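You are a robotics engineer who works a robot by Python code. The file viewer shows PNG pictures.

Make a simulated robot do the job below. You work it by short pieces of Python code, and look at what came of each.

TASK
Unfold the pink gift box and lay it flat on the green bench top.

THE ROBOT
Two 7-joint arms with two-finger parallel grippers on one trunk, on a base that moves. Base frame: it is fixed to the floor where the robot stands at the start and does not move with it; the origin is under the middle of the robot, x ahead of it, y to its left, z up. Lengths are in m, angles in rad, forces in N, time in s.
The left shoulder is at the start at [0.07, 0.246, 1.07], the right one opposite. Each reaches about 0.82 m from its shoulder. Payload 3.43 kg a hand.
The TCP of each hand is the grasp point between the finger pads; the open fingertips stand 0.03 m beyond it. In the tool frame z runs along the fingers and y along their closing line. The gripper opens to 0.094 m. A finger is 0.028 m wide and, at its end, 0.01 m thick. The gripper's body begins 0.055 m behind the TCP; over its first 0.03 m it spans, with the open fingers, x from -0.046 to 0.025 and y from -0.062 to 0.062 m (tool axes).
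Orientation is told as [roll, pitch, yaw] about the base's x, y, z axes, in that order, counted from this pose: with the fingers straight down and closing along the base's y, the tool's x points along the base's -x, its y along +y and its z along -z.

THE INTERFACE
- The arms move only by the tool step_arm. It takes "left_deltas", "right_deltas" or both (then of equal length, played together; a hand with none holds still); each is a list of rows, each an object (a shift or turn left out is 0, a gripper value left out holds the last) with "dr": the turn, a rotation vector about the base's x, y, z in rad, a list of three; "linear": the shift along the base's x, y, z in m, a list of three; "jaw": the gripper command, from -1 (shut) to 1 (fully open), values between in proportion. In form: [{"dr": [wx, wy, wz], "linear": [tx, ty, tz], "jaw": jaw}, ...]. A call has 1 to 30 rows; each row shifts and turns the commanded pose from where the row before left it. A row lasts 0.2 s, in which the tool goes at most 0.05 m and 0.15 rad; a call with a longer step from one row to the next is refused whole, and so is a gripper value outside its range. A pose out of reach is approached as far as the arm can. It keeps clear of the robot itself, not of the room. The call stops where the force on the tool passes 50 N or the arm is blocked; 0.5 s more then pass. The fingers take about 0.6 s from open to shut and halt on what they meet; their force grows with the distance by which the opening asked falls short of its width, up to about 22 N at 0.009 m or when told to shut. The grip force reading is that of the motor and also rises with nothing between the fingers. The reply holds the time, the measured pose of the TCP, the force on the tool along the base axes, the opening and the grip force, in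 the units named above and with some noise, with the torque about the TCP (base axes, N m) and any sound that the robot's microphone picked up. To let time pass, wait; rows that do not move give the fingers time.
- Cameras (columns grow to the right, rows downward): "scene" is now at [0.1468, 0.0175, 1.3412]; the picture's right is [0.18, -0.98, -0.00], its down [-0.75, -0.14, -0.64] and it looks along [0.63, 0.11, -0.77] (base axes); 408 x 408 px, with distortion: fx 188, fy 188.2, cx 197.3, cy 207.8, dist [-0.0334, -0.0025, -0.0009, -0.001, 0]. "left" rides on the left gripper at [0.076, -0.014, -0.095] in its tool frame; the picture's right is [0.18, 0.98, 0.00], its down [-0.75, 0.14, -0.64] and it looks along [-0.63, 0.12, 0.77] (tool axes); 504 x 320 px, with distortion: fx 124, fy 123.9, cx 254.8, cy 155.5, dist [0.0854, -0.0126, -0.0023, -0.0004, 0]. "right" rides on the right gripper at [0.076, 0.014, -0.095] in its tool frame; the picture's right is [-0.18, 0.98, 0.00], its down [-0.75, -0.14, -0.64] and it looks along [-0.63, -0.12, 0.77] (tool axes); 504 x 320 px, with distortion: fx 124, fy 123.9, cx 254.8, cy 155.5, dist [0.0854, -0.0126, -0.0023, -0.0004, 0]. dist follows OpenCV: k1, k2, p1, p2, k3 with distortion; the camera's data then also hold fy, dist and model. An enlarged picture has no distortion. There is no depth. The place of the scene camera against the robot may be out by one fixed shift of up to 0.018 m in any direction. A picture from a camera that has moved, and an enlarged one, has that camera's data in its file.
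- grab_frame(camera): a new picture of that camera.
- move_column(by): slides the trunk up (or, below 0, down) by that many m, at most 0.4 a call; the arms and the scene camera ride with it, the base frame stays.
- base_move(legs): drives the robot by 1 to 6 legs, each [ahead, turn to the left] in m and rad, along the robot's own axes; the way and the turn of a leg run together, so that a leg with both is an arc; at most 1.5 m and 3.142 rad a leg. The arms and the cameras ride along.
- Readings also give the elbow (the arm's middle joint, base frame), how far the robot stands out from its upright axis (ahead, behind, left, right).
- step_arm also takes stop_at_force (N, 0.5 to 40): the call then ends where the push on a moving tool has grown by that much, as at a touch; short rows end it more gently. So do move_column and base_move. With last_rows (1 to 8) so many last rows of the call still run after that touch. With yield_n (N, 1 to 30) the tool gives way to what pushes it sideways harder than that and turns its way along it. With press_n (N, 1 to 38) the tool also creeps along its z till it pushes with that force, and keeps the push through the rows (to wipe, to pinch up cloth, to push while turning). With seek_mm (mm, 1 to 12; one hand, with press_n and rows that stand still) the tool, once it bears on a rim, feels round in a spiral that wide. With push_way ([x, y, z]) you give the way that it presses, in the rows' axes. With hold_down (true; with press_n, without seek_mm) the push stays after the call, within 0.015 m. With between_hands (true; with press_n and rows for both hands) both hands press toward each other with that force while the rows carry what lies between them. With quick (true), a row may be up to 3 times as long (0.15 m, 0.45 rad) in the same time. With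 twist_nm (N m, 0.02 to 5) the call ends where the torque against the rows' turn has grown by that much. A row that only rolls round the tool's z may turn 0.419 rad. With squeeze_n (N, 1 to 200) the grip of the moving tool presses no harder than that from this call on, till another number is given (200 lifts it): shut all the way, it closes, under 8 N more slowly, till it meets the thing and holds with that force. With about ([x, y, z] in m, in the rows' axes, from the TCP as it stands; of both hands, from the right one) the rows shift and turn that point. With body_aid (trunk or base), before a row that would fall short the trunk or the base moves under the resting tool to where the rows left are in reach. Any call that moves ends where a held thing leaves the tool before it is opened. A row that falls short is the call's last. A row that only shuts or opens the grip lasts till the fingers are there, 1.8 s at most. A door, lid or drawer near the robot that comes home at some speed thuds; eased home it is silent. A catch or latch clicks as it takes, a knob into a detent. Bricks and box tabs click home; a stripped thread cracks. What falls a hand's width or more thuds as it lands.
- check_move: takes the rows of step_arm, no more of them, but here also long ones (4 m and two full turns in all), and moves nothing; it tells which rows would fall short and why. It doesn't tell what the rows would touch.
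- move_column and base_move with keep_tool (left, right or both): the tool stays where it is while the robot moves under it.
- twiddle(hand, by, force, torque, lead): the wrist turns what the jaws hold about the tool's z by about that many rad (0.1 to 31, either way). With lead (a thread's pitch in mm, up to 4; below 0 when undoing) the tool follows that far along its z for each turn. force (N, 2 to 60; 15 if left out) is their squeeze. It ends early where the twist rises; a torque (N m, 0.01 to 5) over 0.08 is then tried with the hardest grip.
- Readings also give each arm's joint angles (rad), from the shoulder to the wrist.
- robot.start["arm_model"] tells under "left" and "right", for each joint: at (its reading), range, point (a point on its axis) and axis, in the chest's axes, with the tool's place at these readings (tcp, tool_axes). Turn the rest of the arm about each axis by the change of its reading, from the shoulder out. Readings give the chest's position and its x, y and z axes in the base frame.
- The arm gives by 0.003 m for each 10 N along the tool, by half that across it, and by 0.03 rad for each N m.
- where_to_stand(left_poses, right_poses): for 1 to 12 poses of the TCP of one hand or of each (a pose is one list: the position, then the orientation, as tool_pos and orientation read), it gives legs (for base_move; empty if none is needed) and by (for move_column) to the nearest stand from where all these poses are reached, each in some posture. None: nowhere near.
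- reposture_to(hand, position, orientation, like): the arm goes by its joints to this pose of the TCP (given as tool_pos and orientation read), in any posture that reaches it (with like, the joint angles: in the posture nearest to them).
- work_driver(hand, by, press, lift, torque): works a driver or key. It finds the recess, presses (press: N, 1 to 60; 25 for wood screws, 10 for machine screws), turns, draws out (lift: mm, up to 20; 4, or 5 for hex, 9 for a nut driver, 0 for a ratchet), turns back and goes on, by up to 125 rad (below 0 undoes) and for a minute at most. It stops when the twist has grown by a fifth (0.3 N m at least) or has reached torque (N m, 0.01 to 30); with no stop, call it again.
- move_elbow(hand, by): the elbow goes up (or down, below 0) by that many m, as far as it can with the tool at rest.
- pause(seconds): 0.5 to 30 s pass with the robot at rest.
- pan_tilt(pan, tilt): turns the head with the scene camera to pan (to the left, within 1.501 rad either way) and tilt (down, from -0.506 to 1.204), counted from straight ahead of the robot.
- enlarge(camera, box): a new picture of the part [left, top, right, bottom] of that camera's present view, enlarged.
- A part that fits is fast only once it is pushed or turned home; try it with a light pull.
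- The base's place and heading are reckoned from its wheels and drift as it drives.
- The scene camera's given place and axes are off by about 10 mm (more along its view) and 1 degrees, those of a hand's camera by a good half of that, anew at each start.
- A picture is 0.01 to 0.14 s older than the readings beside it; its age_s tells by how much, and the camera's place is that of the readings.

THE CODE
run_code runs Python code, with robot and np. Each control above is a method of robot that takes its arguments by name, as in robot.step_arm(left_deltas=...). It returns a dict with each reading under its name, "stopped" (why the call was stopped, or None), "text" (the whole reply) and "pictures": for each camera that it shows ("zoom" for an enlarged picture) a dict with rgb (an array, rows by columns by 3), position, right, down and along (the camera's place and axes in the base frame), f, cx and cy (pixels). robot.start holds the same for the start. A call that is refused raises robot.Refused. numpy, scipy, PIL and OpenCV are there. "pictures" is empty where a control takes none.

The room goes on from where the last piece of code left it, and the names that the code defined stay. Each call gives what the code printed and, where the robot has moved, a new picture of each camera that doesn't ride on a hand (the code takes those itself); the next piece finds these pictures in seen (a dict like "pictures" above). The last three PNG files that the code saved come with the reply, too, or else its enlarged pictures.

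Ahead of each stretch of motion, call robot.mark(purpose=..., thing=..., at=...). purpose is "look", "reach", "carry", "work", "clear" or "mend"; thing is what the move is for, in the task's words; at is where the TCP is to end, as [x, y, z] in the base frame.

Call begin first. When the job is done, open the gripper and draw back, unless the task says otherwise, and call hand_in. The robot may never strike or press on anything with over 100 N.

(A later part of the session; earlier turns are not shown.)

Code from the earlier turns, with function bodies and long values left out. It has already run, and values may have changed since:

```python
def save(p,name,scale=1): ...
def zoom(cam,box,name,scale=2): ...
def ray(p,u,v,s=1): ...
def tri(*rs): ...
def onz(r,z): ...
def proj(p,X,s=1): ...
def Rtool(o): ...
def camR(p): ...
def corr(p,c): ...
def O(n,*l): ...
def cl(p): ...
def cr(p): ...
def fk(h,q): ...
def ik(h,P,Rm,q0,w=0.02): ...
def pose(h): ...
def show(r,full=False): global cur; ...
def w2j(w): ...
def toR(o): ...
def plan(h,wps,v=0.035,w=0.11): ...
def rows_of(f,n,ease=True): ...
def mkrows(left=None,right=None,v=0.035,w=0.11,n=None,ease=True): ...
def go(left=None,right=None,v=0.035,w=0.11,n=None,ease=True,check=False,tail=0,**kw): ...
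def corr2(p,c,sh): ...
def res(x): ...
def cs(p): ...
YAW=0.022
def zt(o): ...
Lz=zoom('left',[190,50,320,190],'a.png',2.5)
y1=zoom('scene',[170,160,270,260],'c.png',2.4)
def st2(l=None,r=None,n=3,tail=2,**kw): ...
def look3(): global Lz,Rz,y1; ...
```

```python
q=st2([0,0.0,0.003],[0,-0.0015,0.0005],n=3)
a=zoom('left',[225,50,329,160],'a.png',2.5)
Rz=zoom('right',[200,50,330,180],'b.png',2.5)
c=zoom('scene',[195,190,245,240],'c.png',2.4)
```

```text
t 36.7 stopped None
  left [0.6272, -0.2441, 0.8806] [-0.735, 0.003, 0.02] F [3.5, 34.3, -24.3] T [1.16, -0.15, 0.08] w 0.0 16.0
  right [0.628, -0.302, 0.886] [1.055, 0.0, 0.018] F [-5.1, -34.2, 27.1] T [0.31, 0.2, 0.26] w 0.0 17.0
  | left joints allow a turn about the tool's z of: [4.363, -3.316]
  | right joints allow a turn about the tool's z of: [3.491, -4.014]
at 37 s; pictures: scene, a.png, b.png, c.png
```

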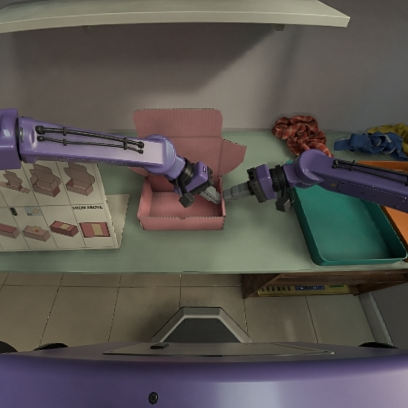

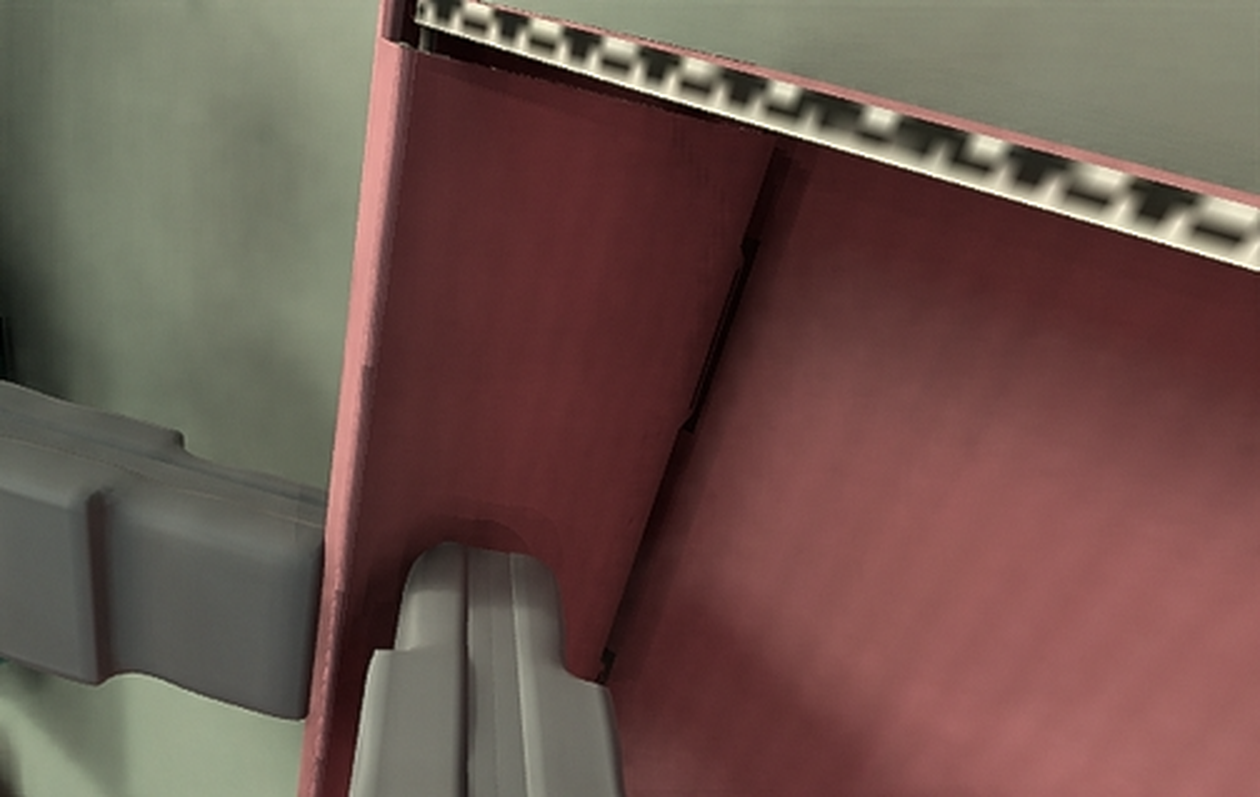

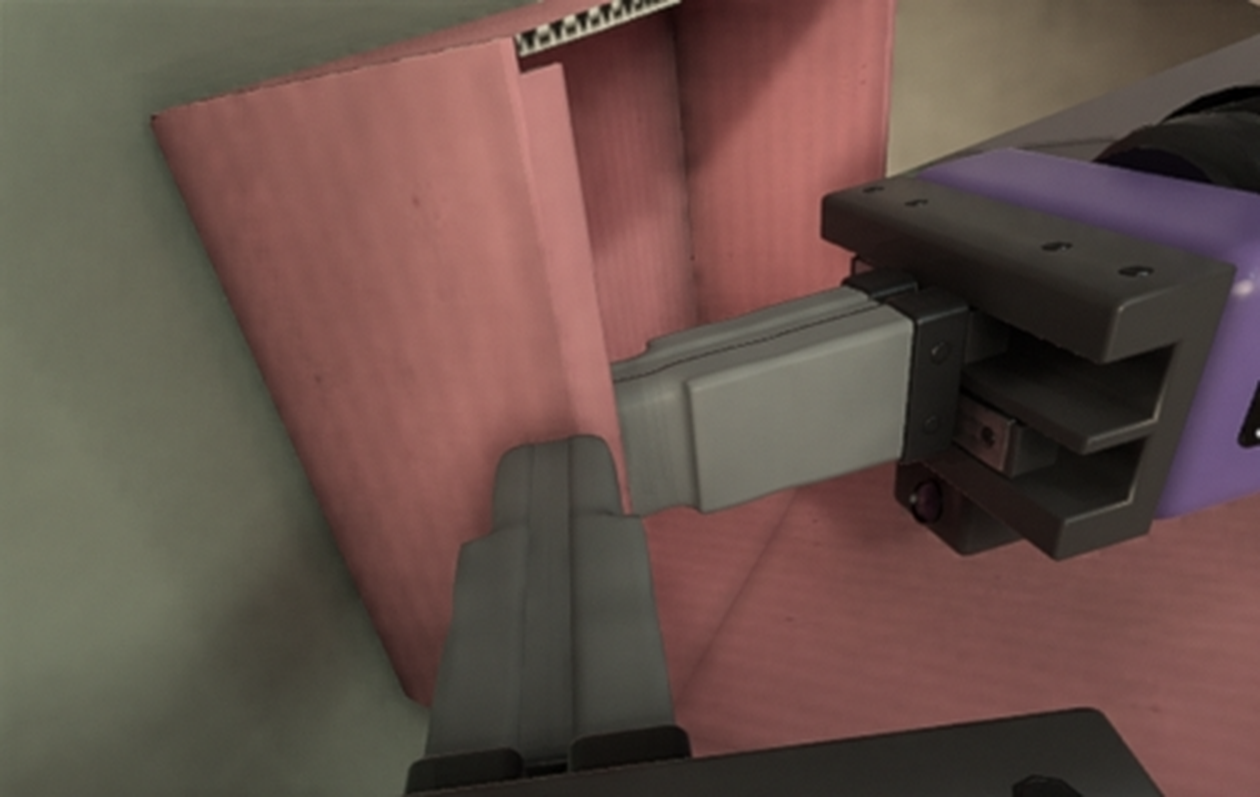

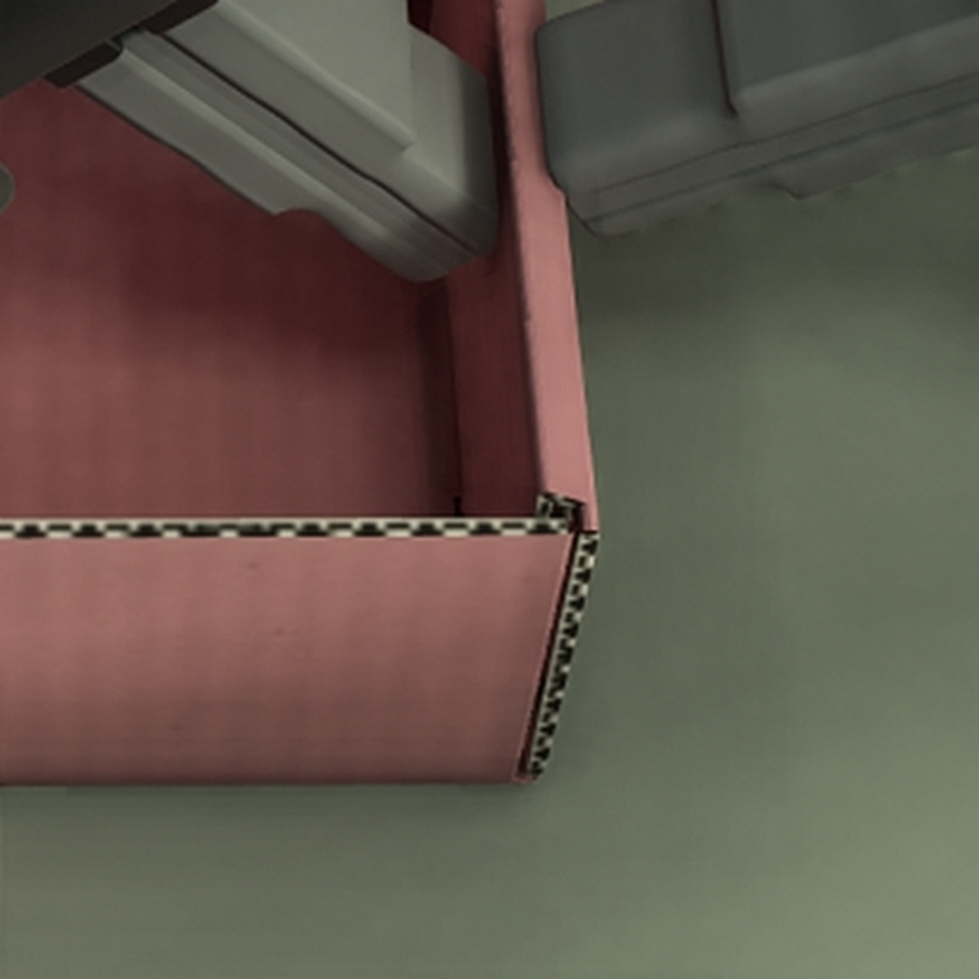

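```python
q=robot.step_arm(left_deltas=[{'linear':[0,0.003,-0.001]}]*3+[{'linear':[0,0.005,0]},{'linear':[0,0.008,0]}],
                 right_deltas=[{'linear':[0,-0.003,0.0018]}]*3+[{'linear':[0,-0.001,0.001]},{}]); show(q)
look3()
```

```text
t 38.9 stopped None
  left [0.6246, -0.2318, 0.8865] [-0.786, -0.001, 0.018] F [-0.8, 0.1, 0.6] T [-0.03, -0.01, 0.0] w 0.0 16.5
  right [0.6263, -0.3026, 0.8859] [1.052, 0.0, 0.016] F [2.0, -3.9, 8.4] T [0.24, 0.07, 0.02] w 0.0 17.7
  | left joints allow a turn about the tool's z of: [4.363, -3.316]
  | right joints allow a turn about the tool's z of: [3.491, -4.014]
at 39 s; pictures: scene, a.png, b.png, c.png
```

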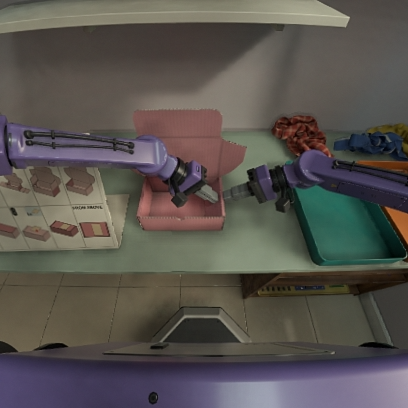

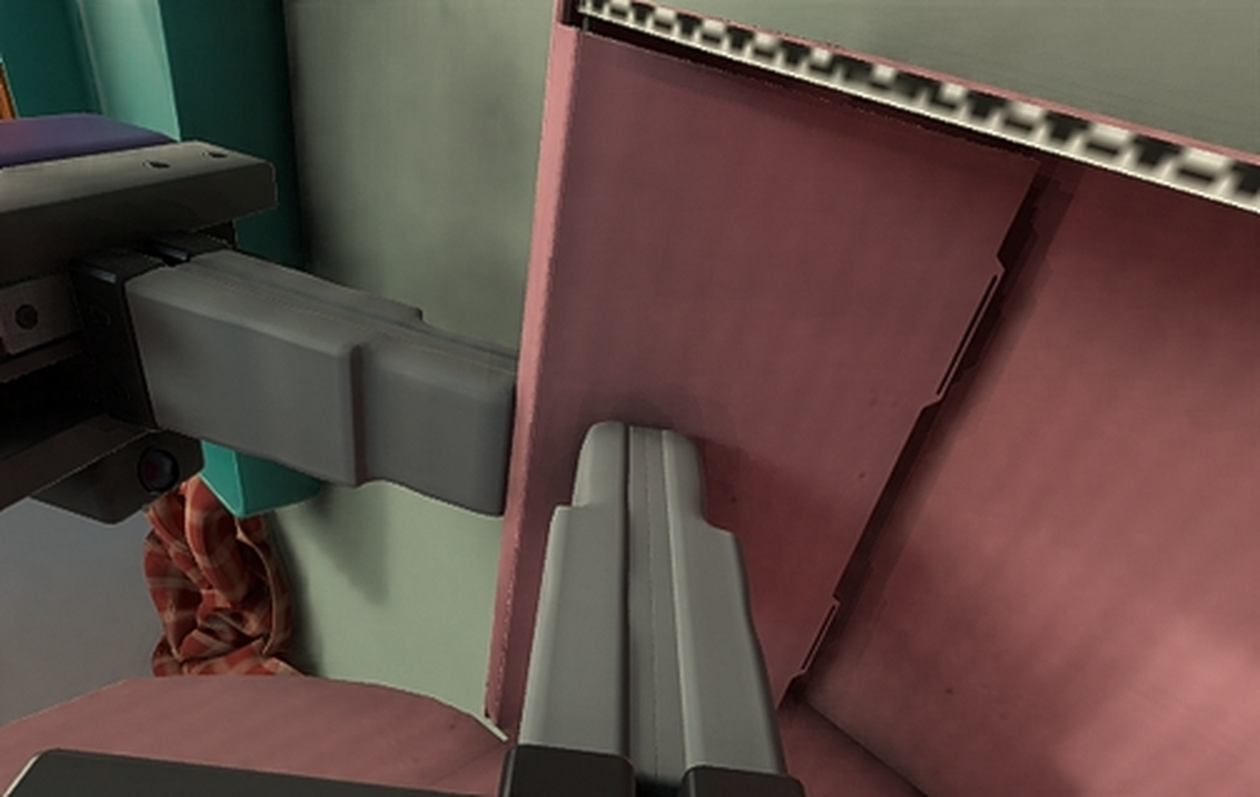

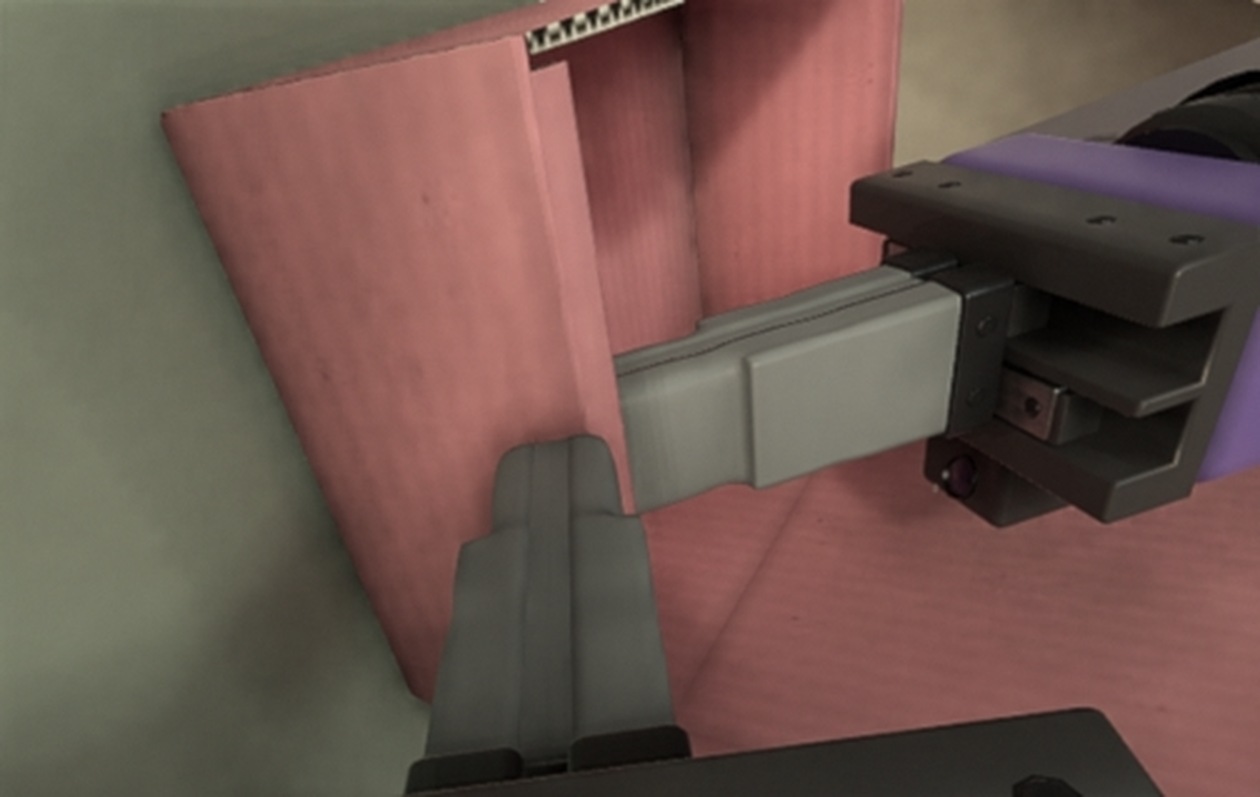

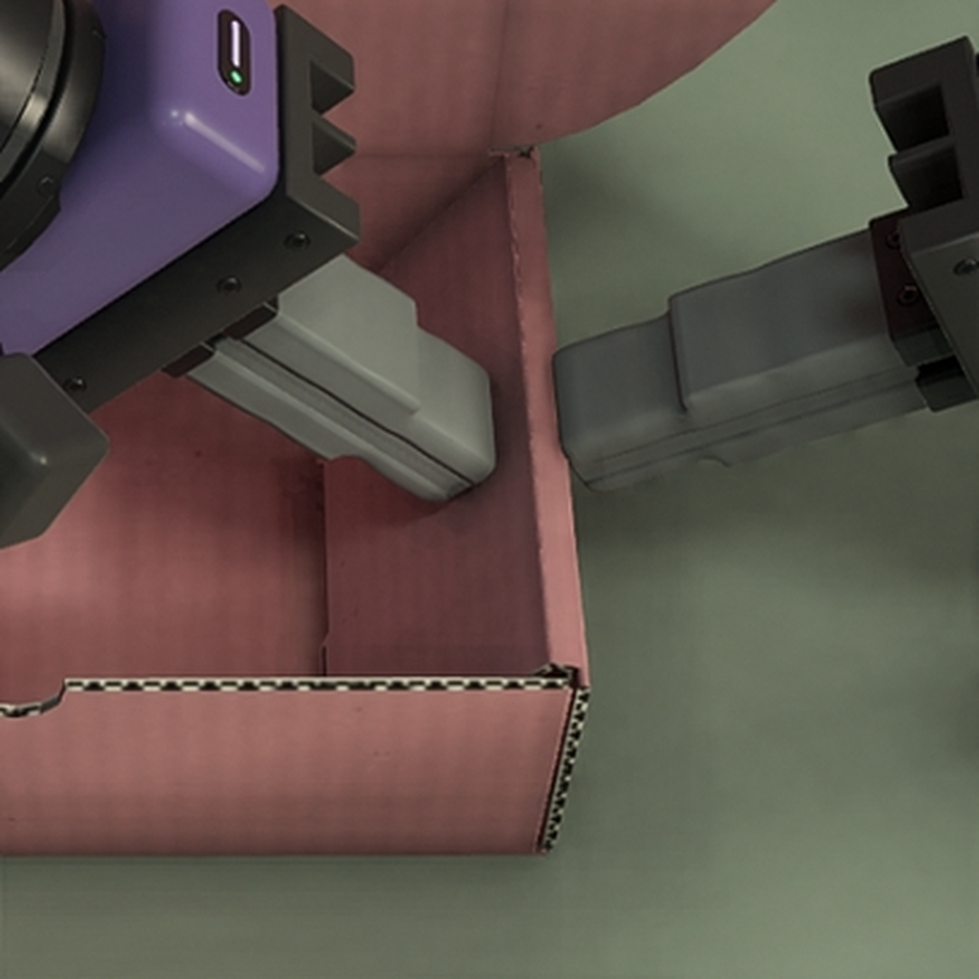

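```python
def on_cyl(r,y0,z0,rad,x0=0.625,yaw=YAW):
    o,d=r; ts=np.linspace(0.02,0.9,8801); P=o+ts[:,None]*d
    e=np.hypot(P[:,1]-y0-(P[:,0]-x0)*yaw,P[:,2]-z0)-rad
    return [P[i].round(4) for i in np.where(e[:-1]*e[1:]<0)[0]]
print(on_cyl(ray(cs(y1),326,560,2.4),-0.266,0.873,0.067))
print(on_cyl(ray(cl(Lz),885,490,2.5),-0.266,0.873,0.067))
print(tri(ray(cs(y1),326,632,2.4),ray(cl(Lz),922,408,2.5)), tri(ray(cs(y1),326,465,2.4),ray(cl(Lz),833,595,2.5)))
```

```text
[array([ 0.5556, -0.2208,  0.9211]), array([ 0.622 , -0.2247,  0.8204])]
[array([ 0.587, -0.202,  0.89 ]), array([ 0.6219, -0.223 ,  0.8217])]
(array([ 0.6054, -0.2251,  0.8161]), [0.0007, 0.0007]) (array([ 0.6557, -0.2252,  0.8131]), [0.0008, 0.0008])
at 39 s; pictures: none, as the robot has not moved
```

```python
def tcp(tip,o): return np.array(tip,float)-0.03*zt(o)
oL=[-0.735,0,YAW]
robot.mark(purpose='reach',thing='right inner wall of the pink gift box',at=[float(a) for a in tcp([0.63,-0.208,0.811],oL)])
r=go(left=[(tcp([0.627,-0.222,0.861],oL),oL,None),(tcp([0.63,-0.201,0.835],oL),None,None),(tcp([0.63,-0.205,0.815],oL),None,None)],v=0.016)
Lz=zoom('left',[190,50,340,190],'a.png',2.5)
y1=zoom('scene',[150,160,250,260],'c.png',2.4)
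```

```text
t 40.7 stopped None
  left [0.6317, -0.1841, 0.8355] [-0.73, -0.003, 0.027] F [-0.4, -0.2, -0.4] T [0.0, 0.0, -0.02] w 0.0 15.5
  right [0.6275, -0.302, 0.8836] [1.049, -0.002, 0.016] F [0.0, -0.8, 5.3] T [0.16, -0.06, -0.05] w 0.0 17.7
  | left joints allow a turn about the tool's z of: [4.189, -3.491]
at 41 s; pictures: scene, a.png, c.png
```

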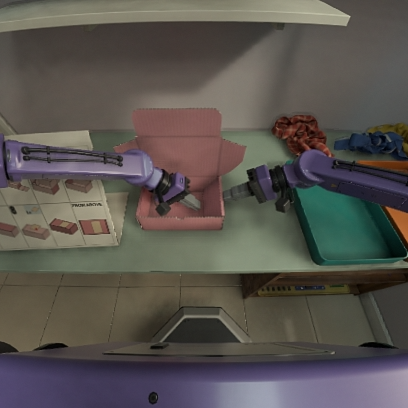

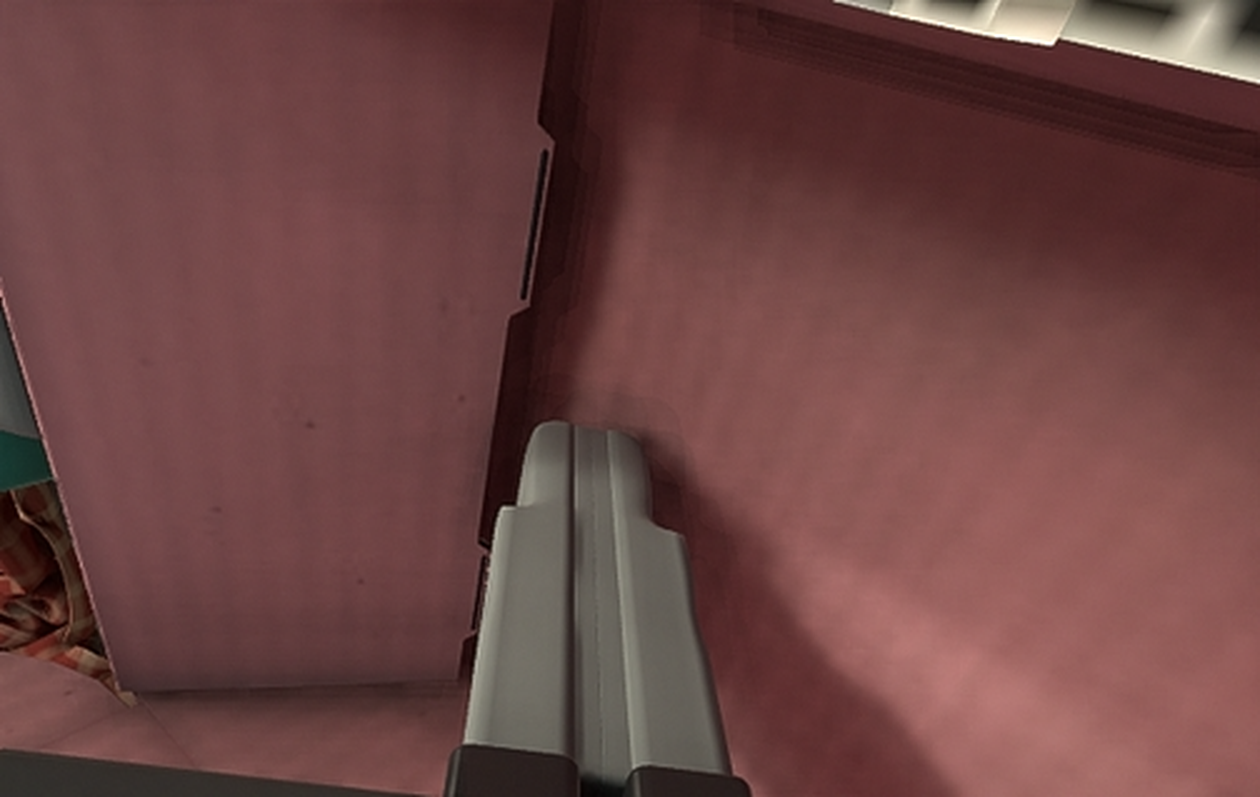

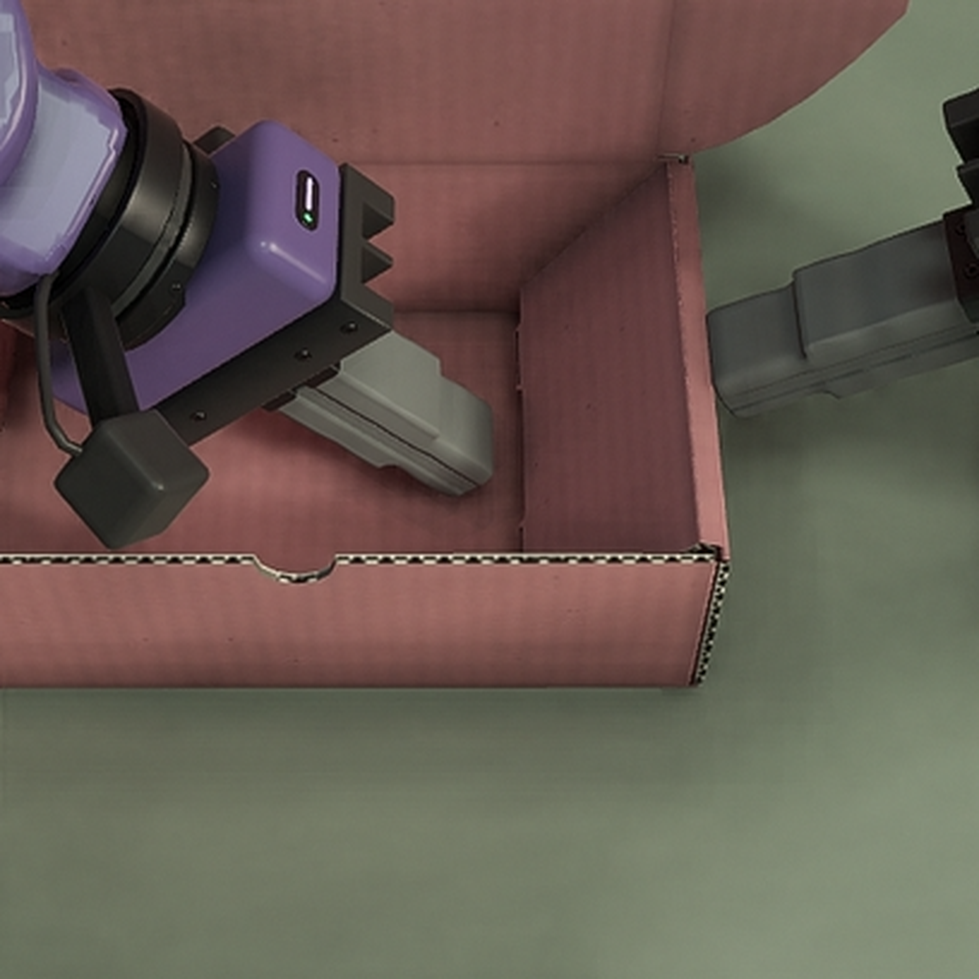

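```python
robot.mark(purpose='work',thing='right inner wall of the pink gift box',at=[float(a) for a in tcp([0.63,-0.2155,0.890],oL)])
r=go(left=[(tcp([0.63,-0.211,0.8105],oL),oL,None),(tcp([0.63,-0.2235,0.8105],oL),None,None)],v=0.006,ease=False,stop_at_force=5)
Lz=zoom('left',[190,50,340,190],'b.png',2.5)
if not r['stopped']:
    r=go(left=[(tcp([0.63,y,z],oL),oL,None) for y,z in[(-0.213,0.8253),(-0.206,0.857),(-0.216,0.890)]],v=0.012,tail=3)
Lz=zoom('left',[150,40,340,220],'a.png',2.5)
y1=zoom('scene',[150,160,250,260],'c.png',2.4)
```

```text
t 42.3 stopped stopped in row 4 (left hand): the force on the tool changed by as much as was asked; the commanded pose now lies on the row's line, as far along as the tool got
  left [0.6287, -0.2001, 0.832] [-0.739, -0.002, 0.019] F [-0.2, 1.7, -0.6] T [0.05, 0.03, -0.07] w 0.0 16.0
  right [0.627, -0.3029, 0.8849] [1.047, -0.002, 0.015] F [0.5, -1.1, 1.0] T [0.01, -0.02, -0.01] w 0.0 17.3
  | left joints allow a turn about the tool's z of: [4.189, -3.491]
  | stopped in row 4 (left hand): the force on the tool changed by as much as was asked; the commanded pose now lies on the row's line, as far along as the tool got
at 42 s; pictures: scene, b.png, a.png, c.png
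```

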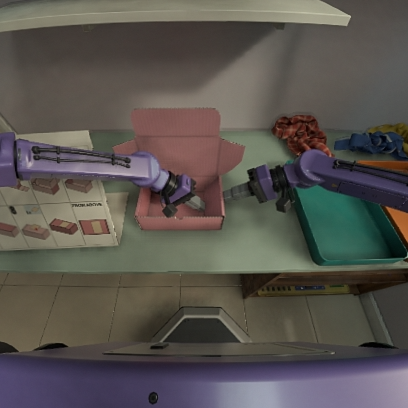

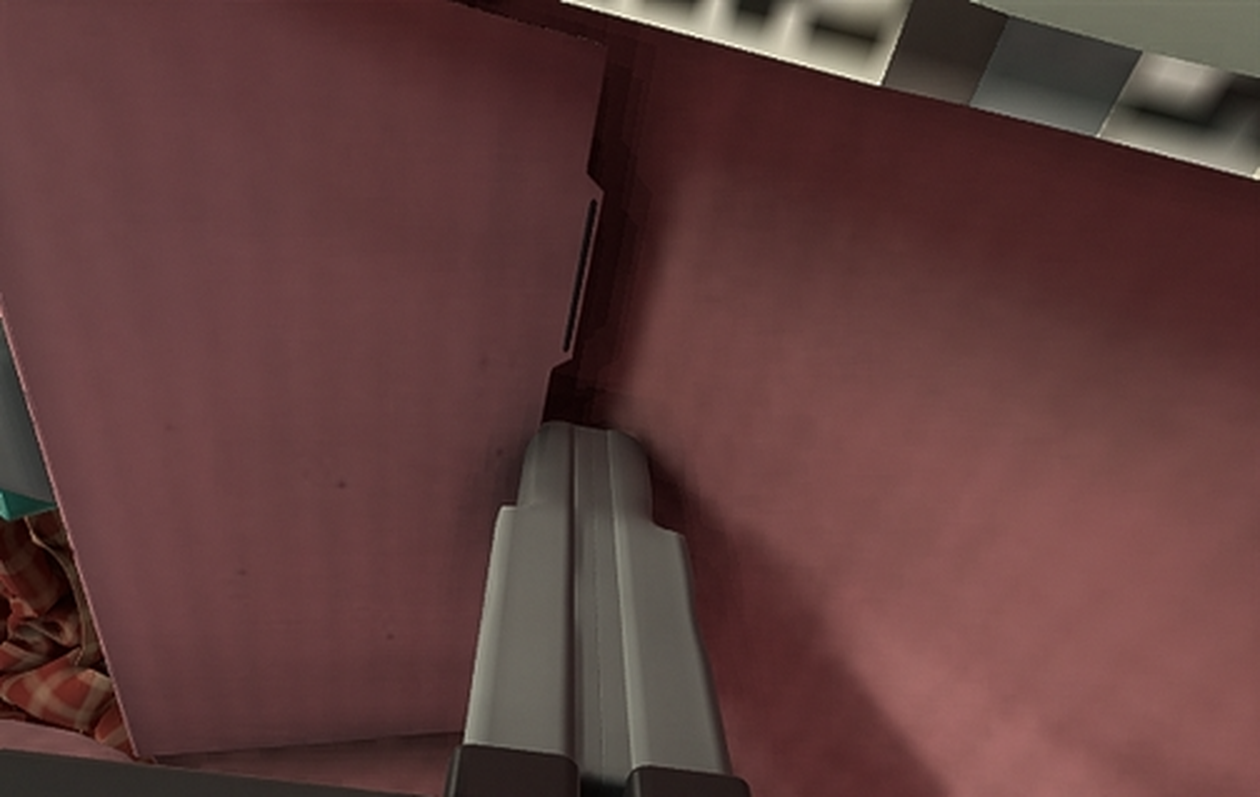

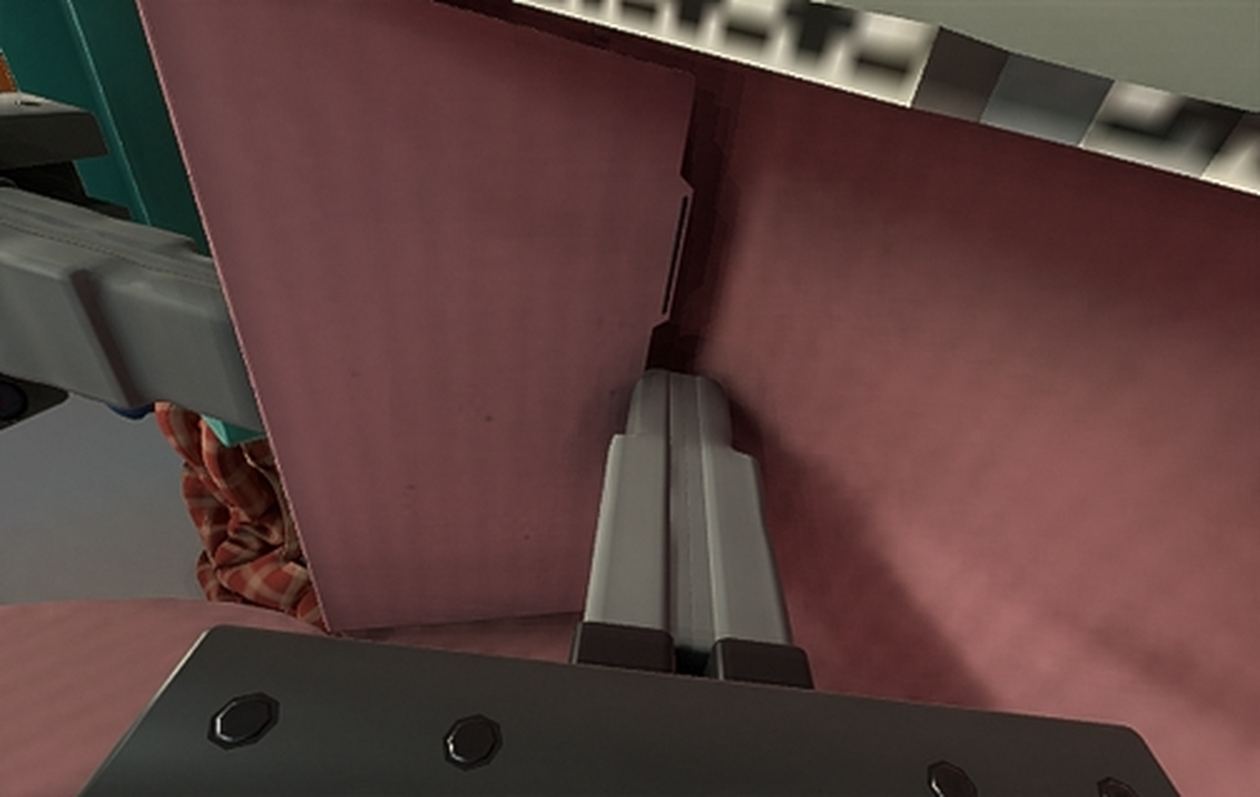

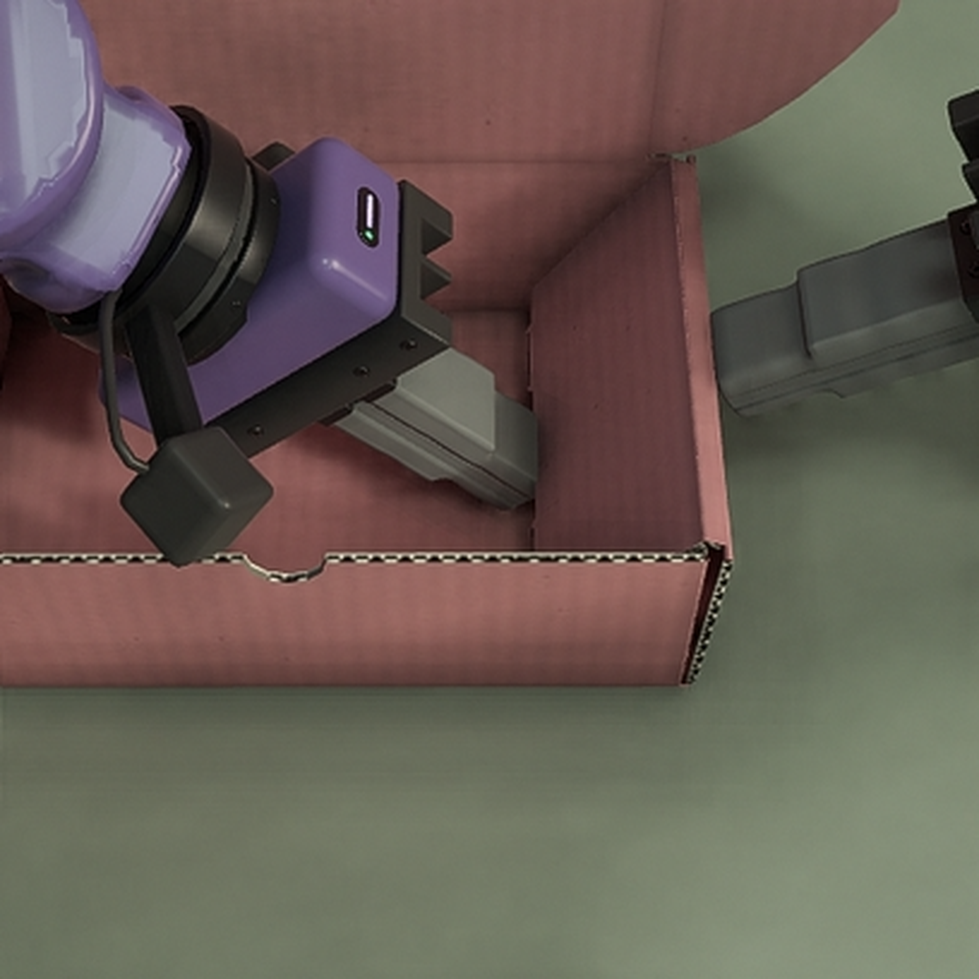

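```python
r=go(left=[(tcp([0.63,y,z],oL),oL,None) for y,z in[(-0.2135,0.8253),(-0.207,0.857),(-0.217,0.890)]],right=[(pose('right')[0]+[0,0.0003,-0.001],None,None)],v=0.011,tail=3)
Lz=zoom('left',[150,40,340,220],'a.png',2.5)
Rz=zoom('right',[200,30,380,180],'b.png',2.5)
y1=zoom('scene',[150,160,250,260],'c.png',2.4)
```

```text
t 45.3 stopped None
  left [0.6292, -0.1993, 0.9135] [-0.734, 0.006, 0.022] F [-0.9, 1.4, -0.3] T [-0.01, 0.0, -0.03] w 0.0 16.3
  right [0.6243, -0.3029, 0.8846] [1.046, -0.002, 0.017] F [-0.1, -0.4, -0.7] T [-0.03, 0.01, -0.06] w 0.0 17.2
  | left joints allow a turn about the tool's z of: [4.363, -3.142]
  | right joints allow a turn about the tool's z of: [3.491, -4.014]
at 45 s; pictures: scene, a.png, b.png, c.png
```

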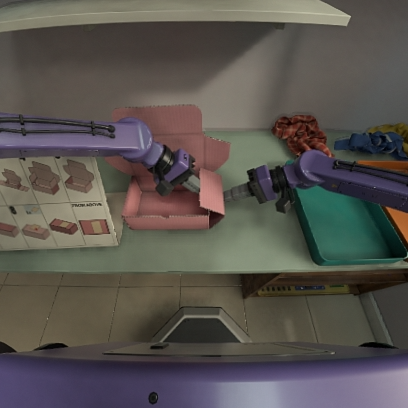

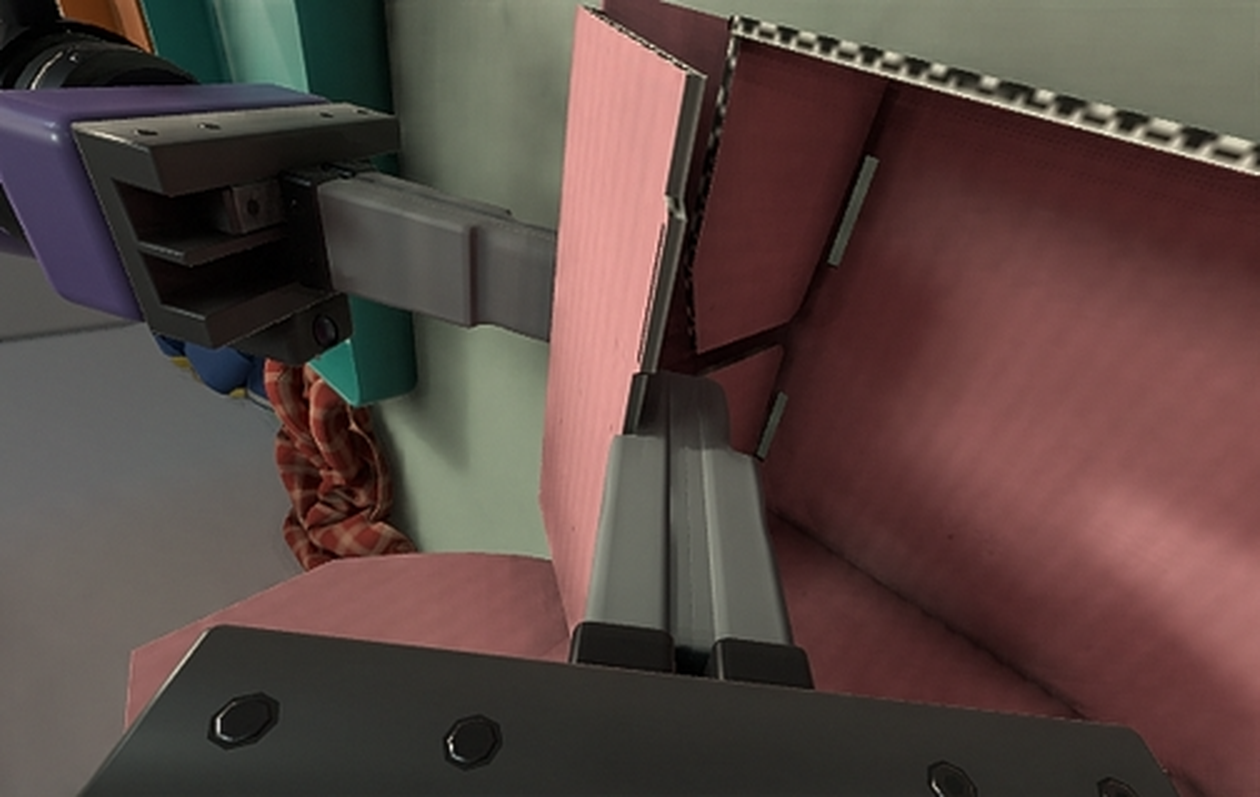

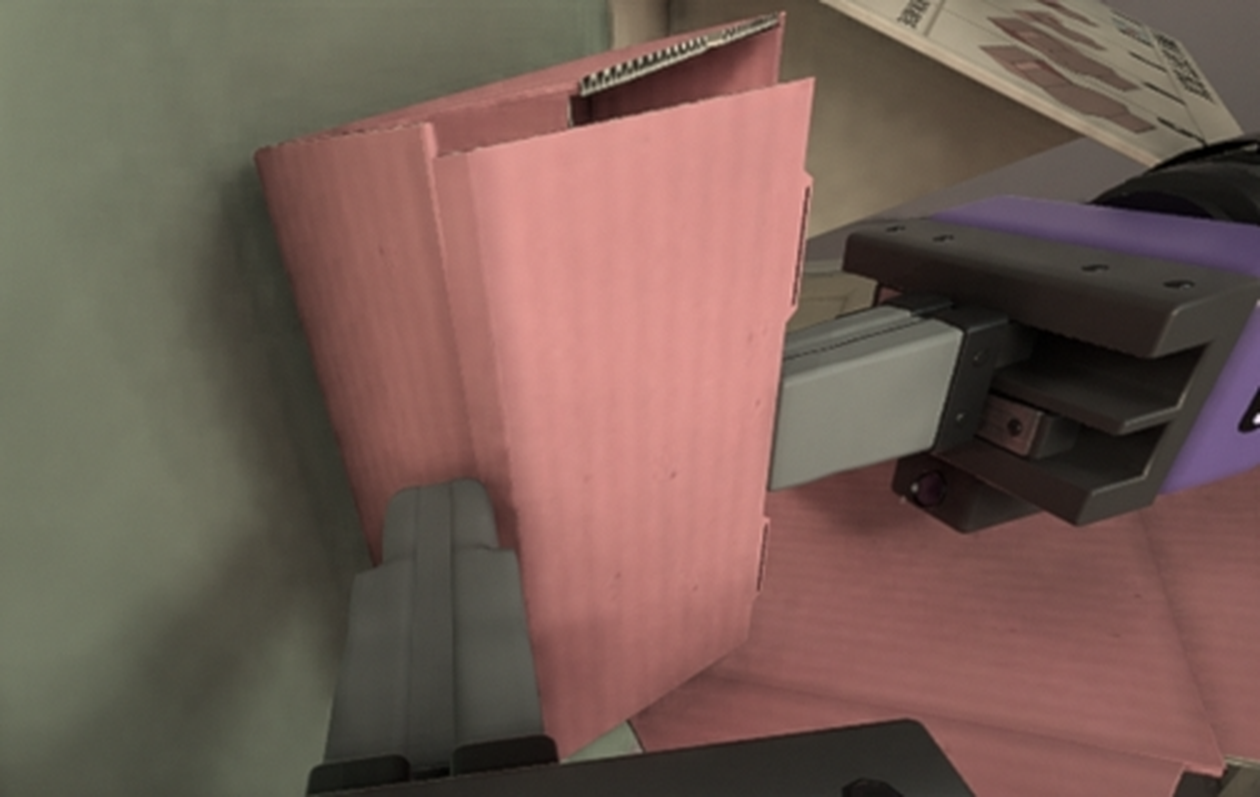

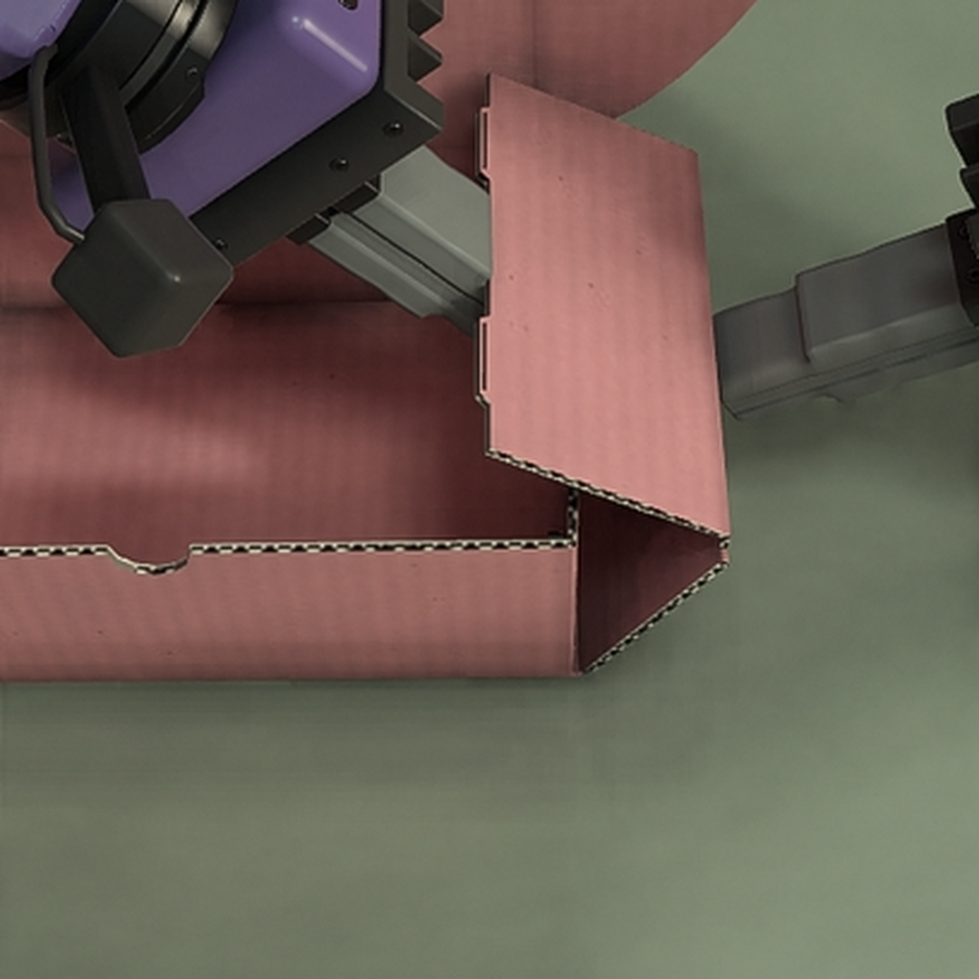

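```python
robot.mark(purpose='reach',thing='floor of the pink gift box',at=[0.615,-0.085,0.85])
r=go(left=[(tcp([0.625,-0.175,0.878],[-0.55,0,YAW]),[-0.55,0,YAW],-1),([0.617,-0.105,0.885],[-0.15,0,YAW],0.2),([0.615,-0.088,0.85],[0,0,YAW],0.45)],v=0.025)
Lp=robot.grab_frame(camera='left')['pictures']['left']; save(Lp,'a.png',2)
Rz=zoom('right',[200,30,380,180],'b.png',2.5)
y1=zoom('scene',[110,140,250,280],'c.png',2.4)
```

```text
t 47.3 stopped None
  left [0.6147, -0.0873, 0.8513] [-0.003, -0.002, 0.025] F [-0.7, 0.1, -0.3] T [-0.01, -0.01, 0.0] w 0.0686 0.0
  right [0.6243, -0.3025, 0.8848] [1.046, -0.002, 0.017] F [0.3, 0.0, 0.3] T [0.02, 0.01, 0.03] w 0.0 17.4
  | left joints allow a turn about the tool's z of: [4.712, -2.618]
at 47 s; pictures: scene, a.png, b.png, c.png
```

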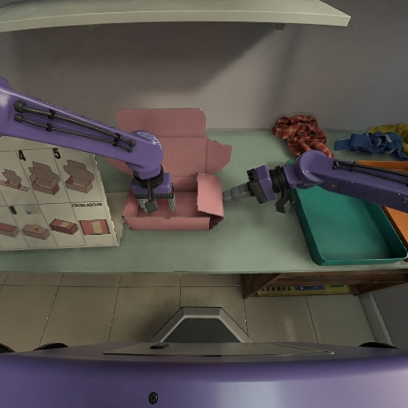

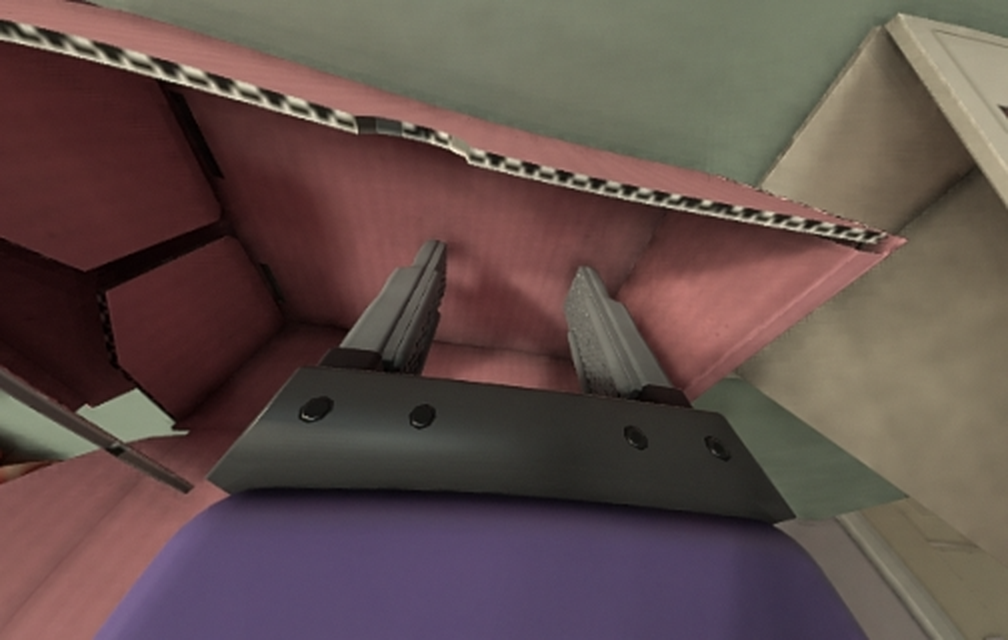

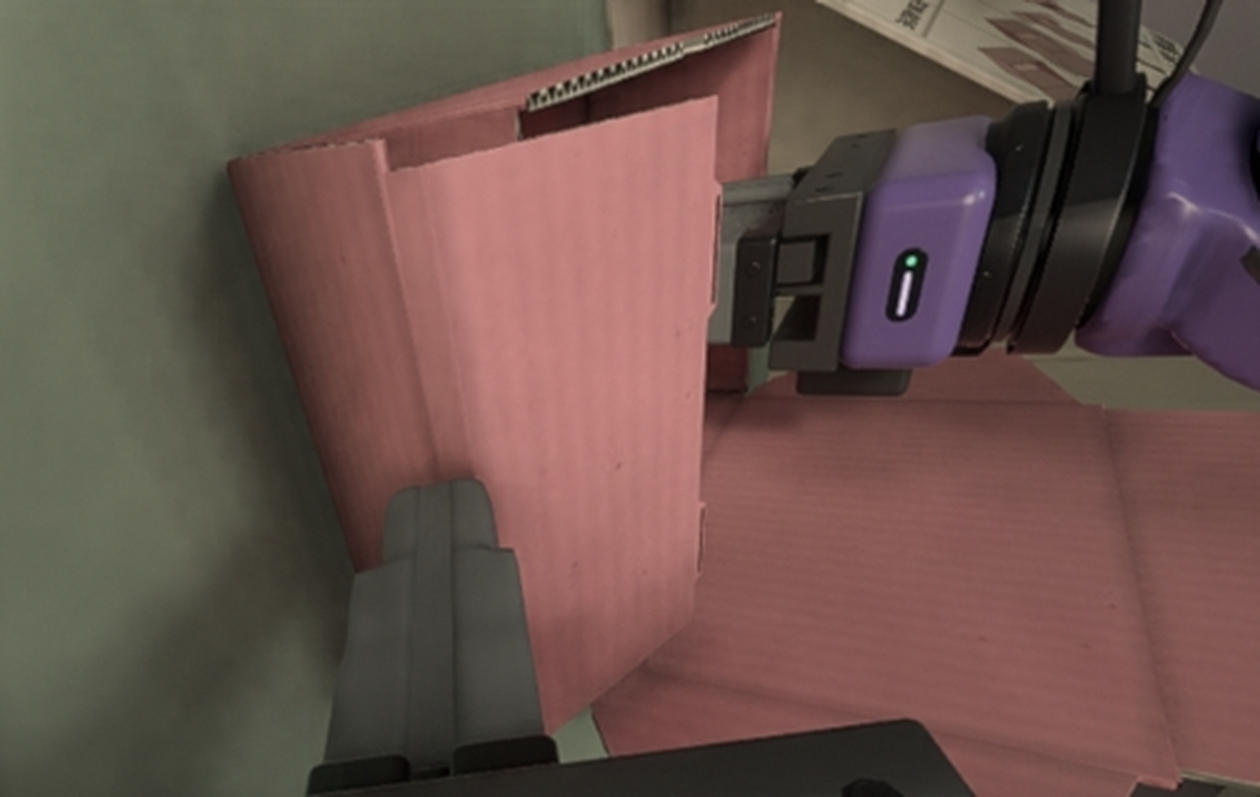

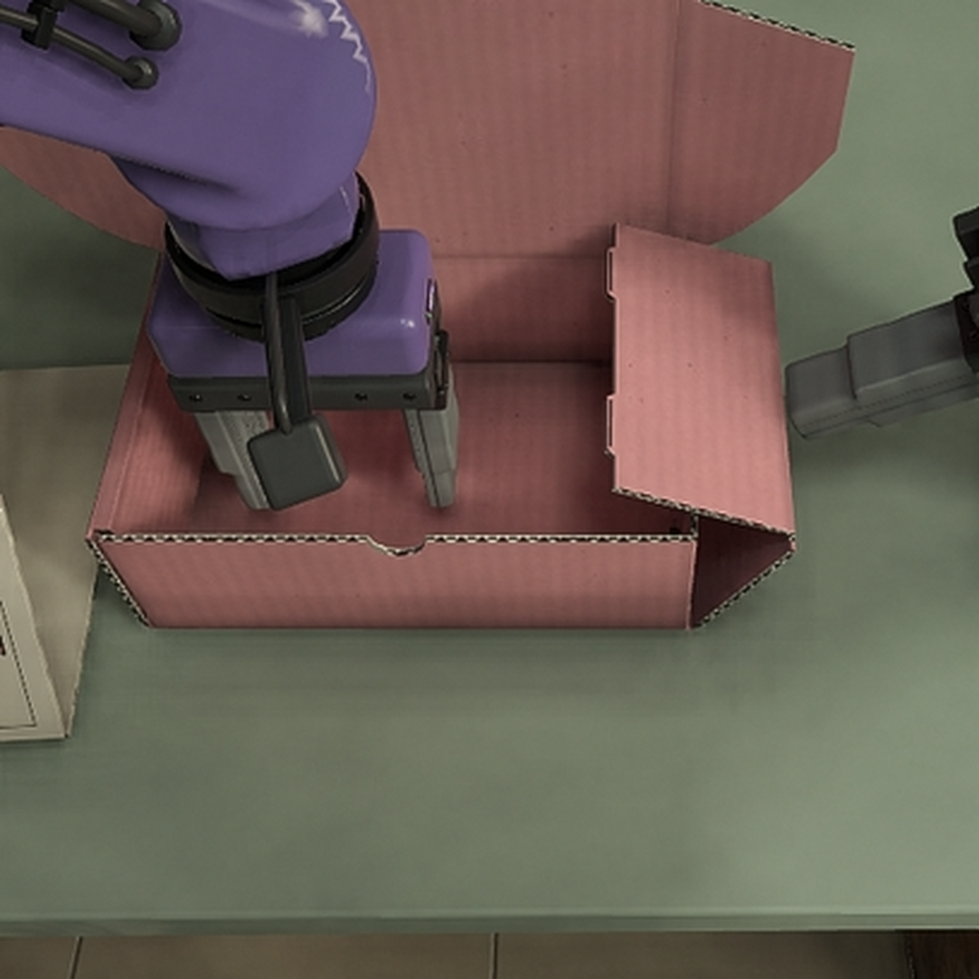

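```python
def onx(r,x):
    o,d=r; return (o+d*(x-o[0])/d[0]).round(4)
ZB=0.7992
A=onz(ray(cs(y1),149,626,2.4),ZB); B=onz(ray(cs(y1),697,627,2.4),ZB); print(A,B)
for n,(u,v) in dict(base=(697,625),top=(794,545),spine=(793,532),edge=(616,489)).items():
    print(n,onx(ray(cs(y1),u,v,2.4),B[0]+(0.001 if n in('base','top') else 0.005)))
print(tri(ray(cs(y1),616,489,2.4),ray(cr(Rz),717,97,2.5)),tri(ray(cs(y1),794,545,2.4),ray(cr(Rz),381,141,2.5)),tri(ray(cs(y1),697,627,2.4),ray(cr(Rz),229,163,2.5)),tri(ray(cs(y1),617,224,2.4),ray(cr(Rz),693,622,2.5)))
```

```text
[ 0.5546 -0.003   0.7992] [ 0.5571 -0.238   0.7992]
base [ 0.5581 -0.238   0.799 ]
top [ 0.5581 -0.2716  0.8679]
spine [ 0.5621 -0.2711  0.8709]
edge [ 0.5621 -0.2031  0.9002]
(array([ 0.5612, -0.2031,  0.9006]), [0.0005, 0.0005]) (array([ 0.5559, -0.272 ,  0.8677]), [0.0021, 0.0021]) (array([ 0.5553, -0.2382,  0.8005]), [0.001, 0.001]) (array([ 0.6938, -0.2019,  0.9009]), [0.0004, 0.0004])
at 47 s; pictures: none, as the robot has not moved
```

```python
YAW=0.012
robot.mark(purpose='reach',thing='right side wall of the pink gift box',at=[0.627,-0.238,0.916])
RW=[(tcp([0.625,-0.295,0.895],[0.75,0,YAW]),[0.75,0,YAW],-1),([0.626,-0.285,0.965],[0.25,0,YAW],0.6),([0.627,-0.238,0.952],[0,0,YAW],1),([0.627,-0.236,0.916],None,1)]
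LW=[([0.615,-0.086,0.836],[0,0,YAW],None),([0.615,-0.086,0.8275],None,None),(None,None,None)]
go(left=LW,right=RW,check=True,v=0.022)
r=go(left=LW,right=RW,v=0.022)
Rp=robot.grab_frame(camera='right')['pictures']['right']; save(Rp,'a.png',2)
y1=zoom('scene',[110,140,250,280],'c.png',2.4)
```

```text
every row is in reach
t 50.8 stopped None
  left [0.6163, -0.0855, 0.833] [0.002, -0.003, 0.005] F [-1.2, 3.7, 13.3] T [-0.15, 0.09, 0.01] w 0.0674 0.0
  right [0.6273, -0.2379, 0.9135] [-0.002, 0.001, 0.011] F [-0.2, -0.6, -0.6] T [-0.01, -0.02, 0.0] w 0.0938 0.0
  | left joints allow a turn about the tool's z of: [4.712, -2.618]
  | right joints allow a turn about the tool's z of: [0.873, -4.712]
at 51 s; pictures: scene, a.png, c.png
```

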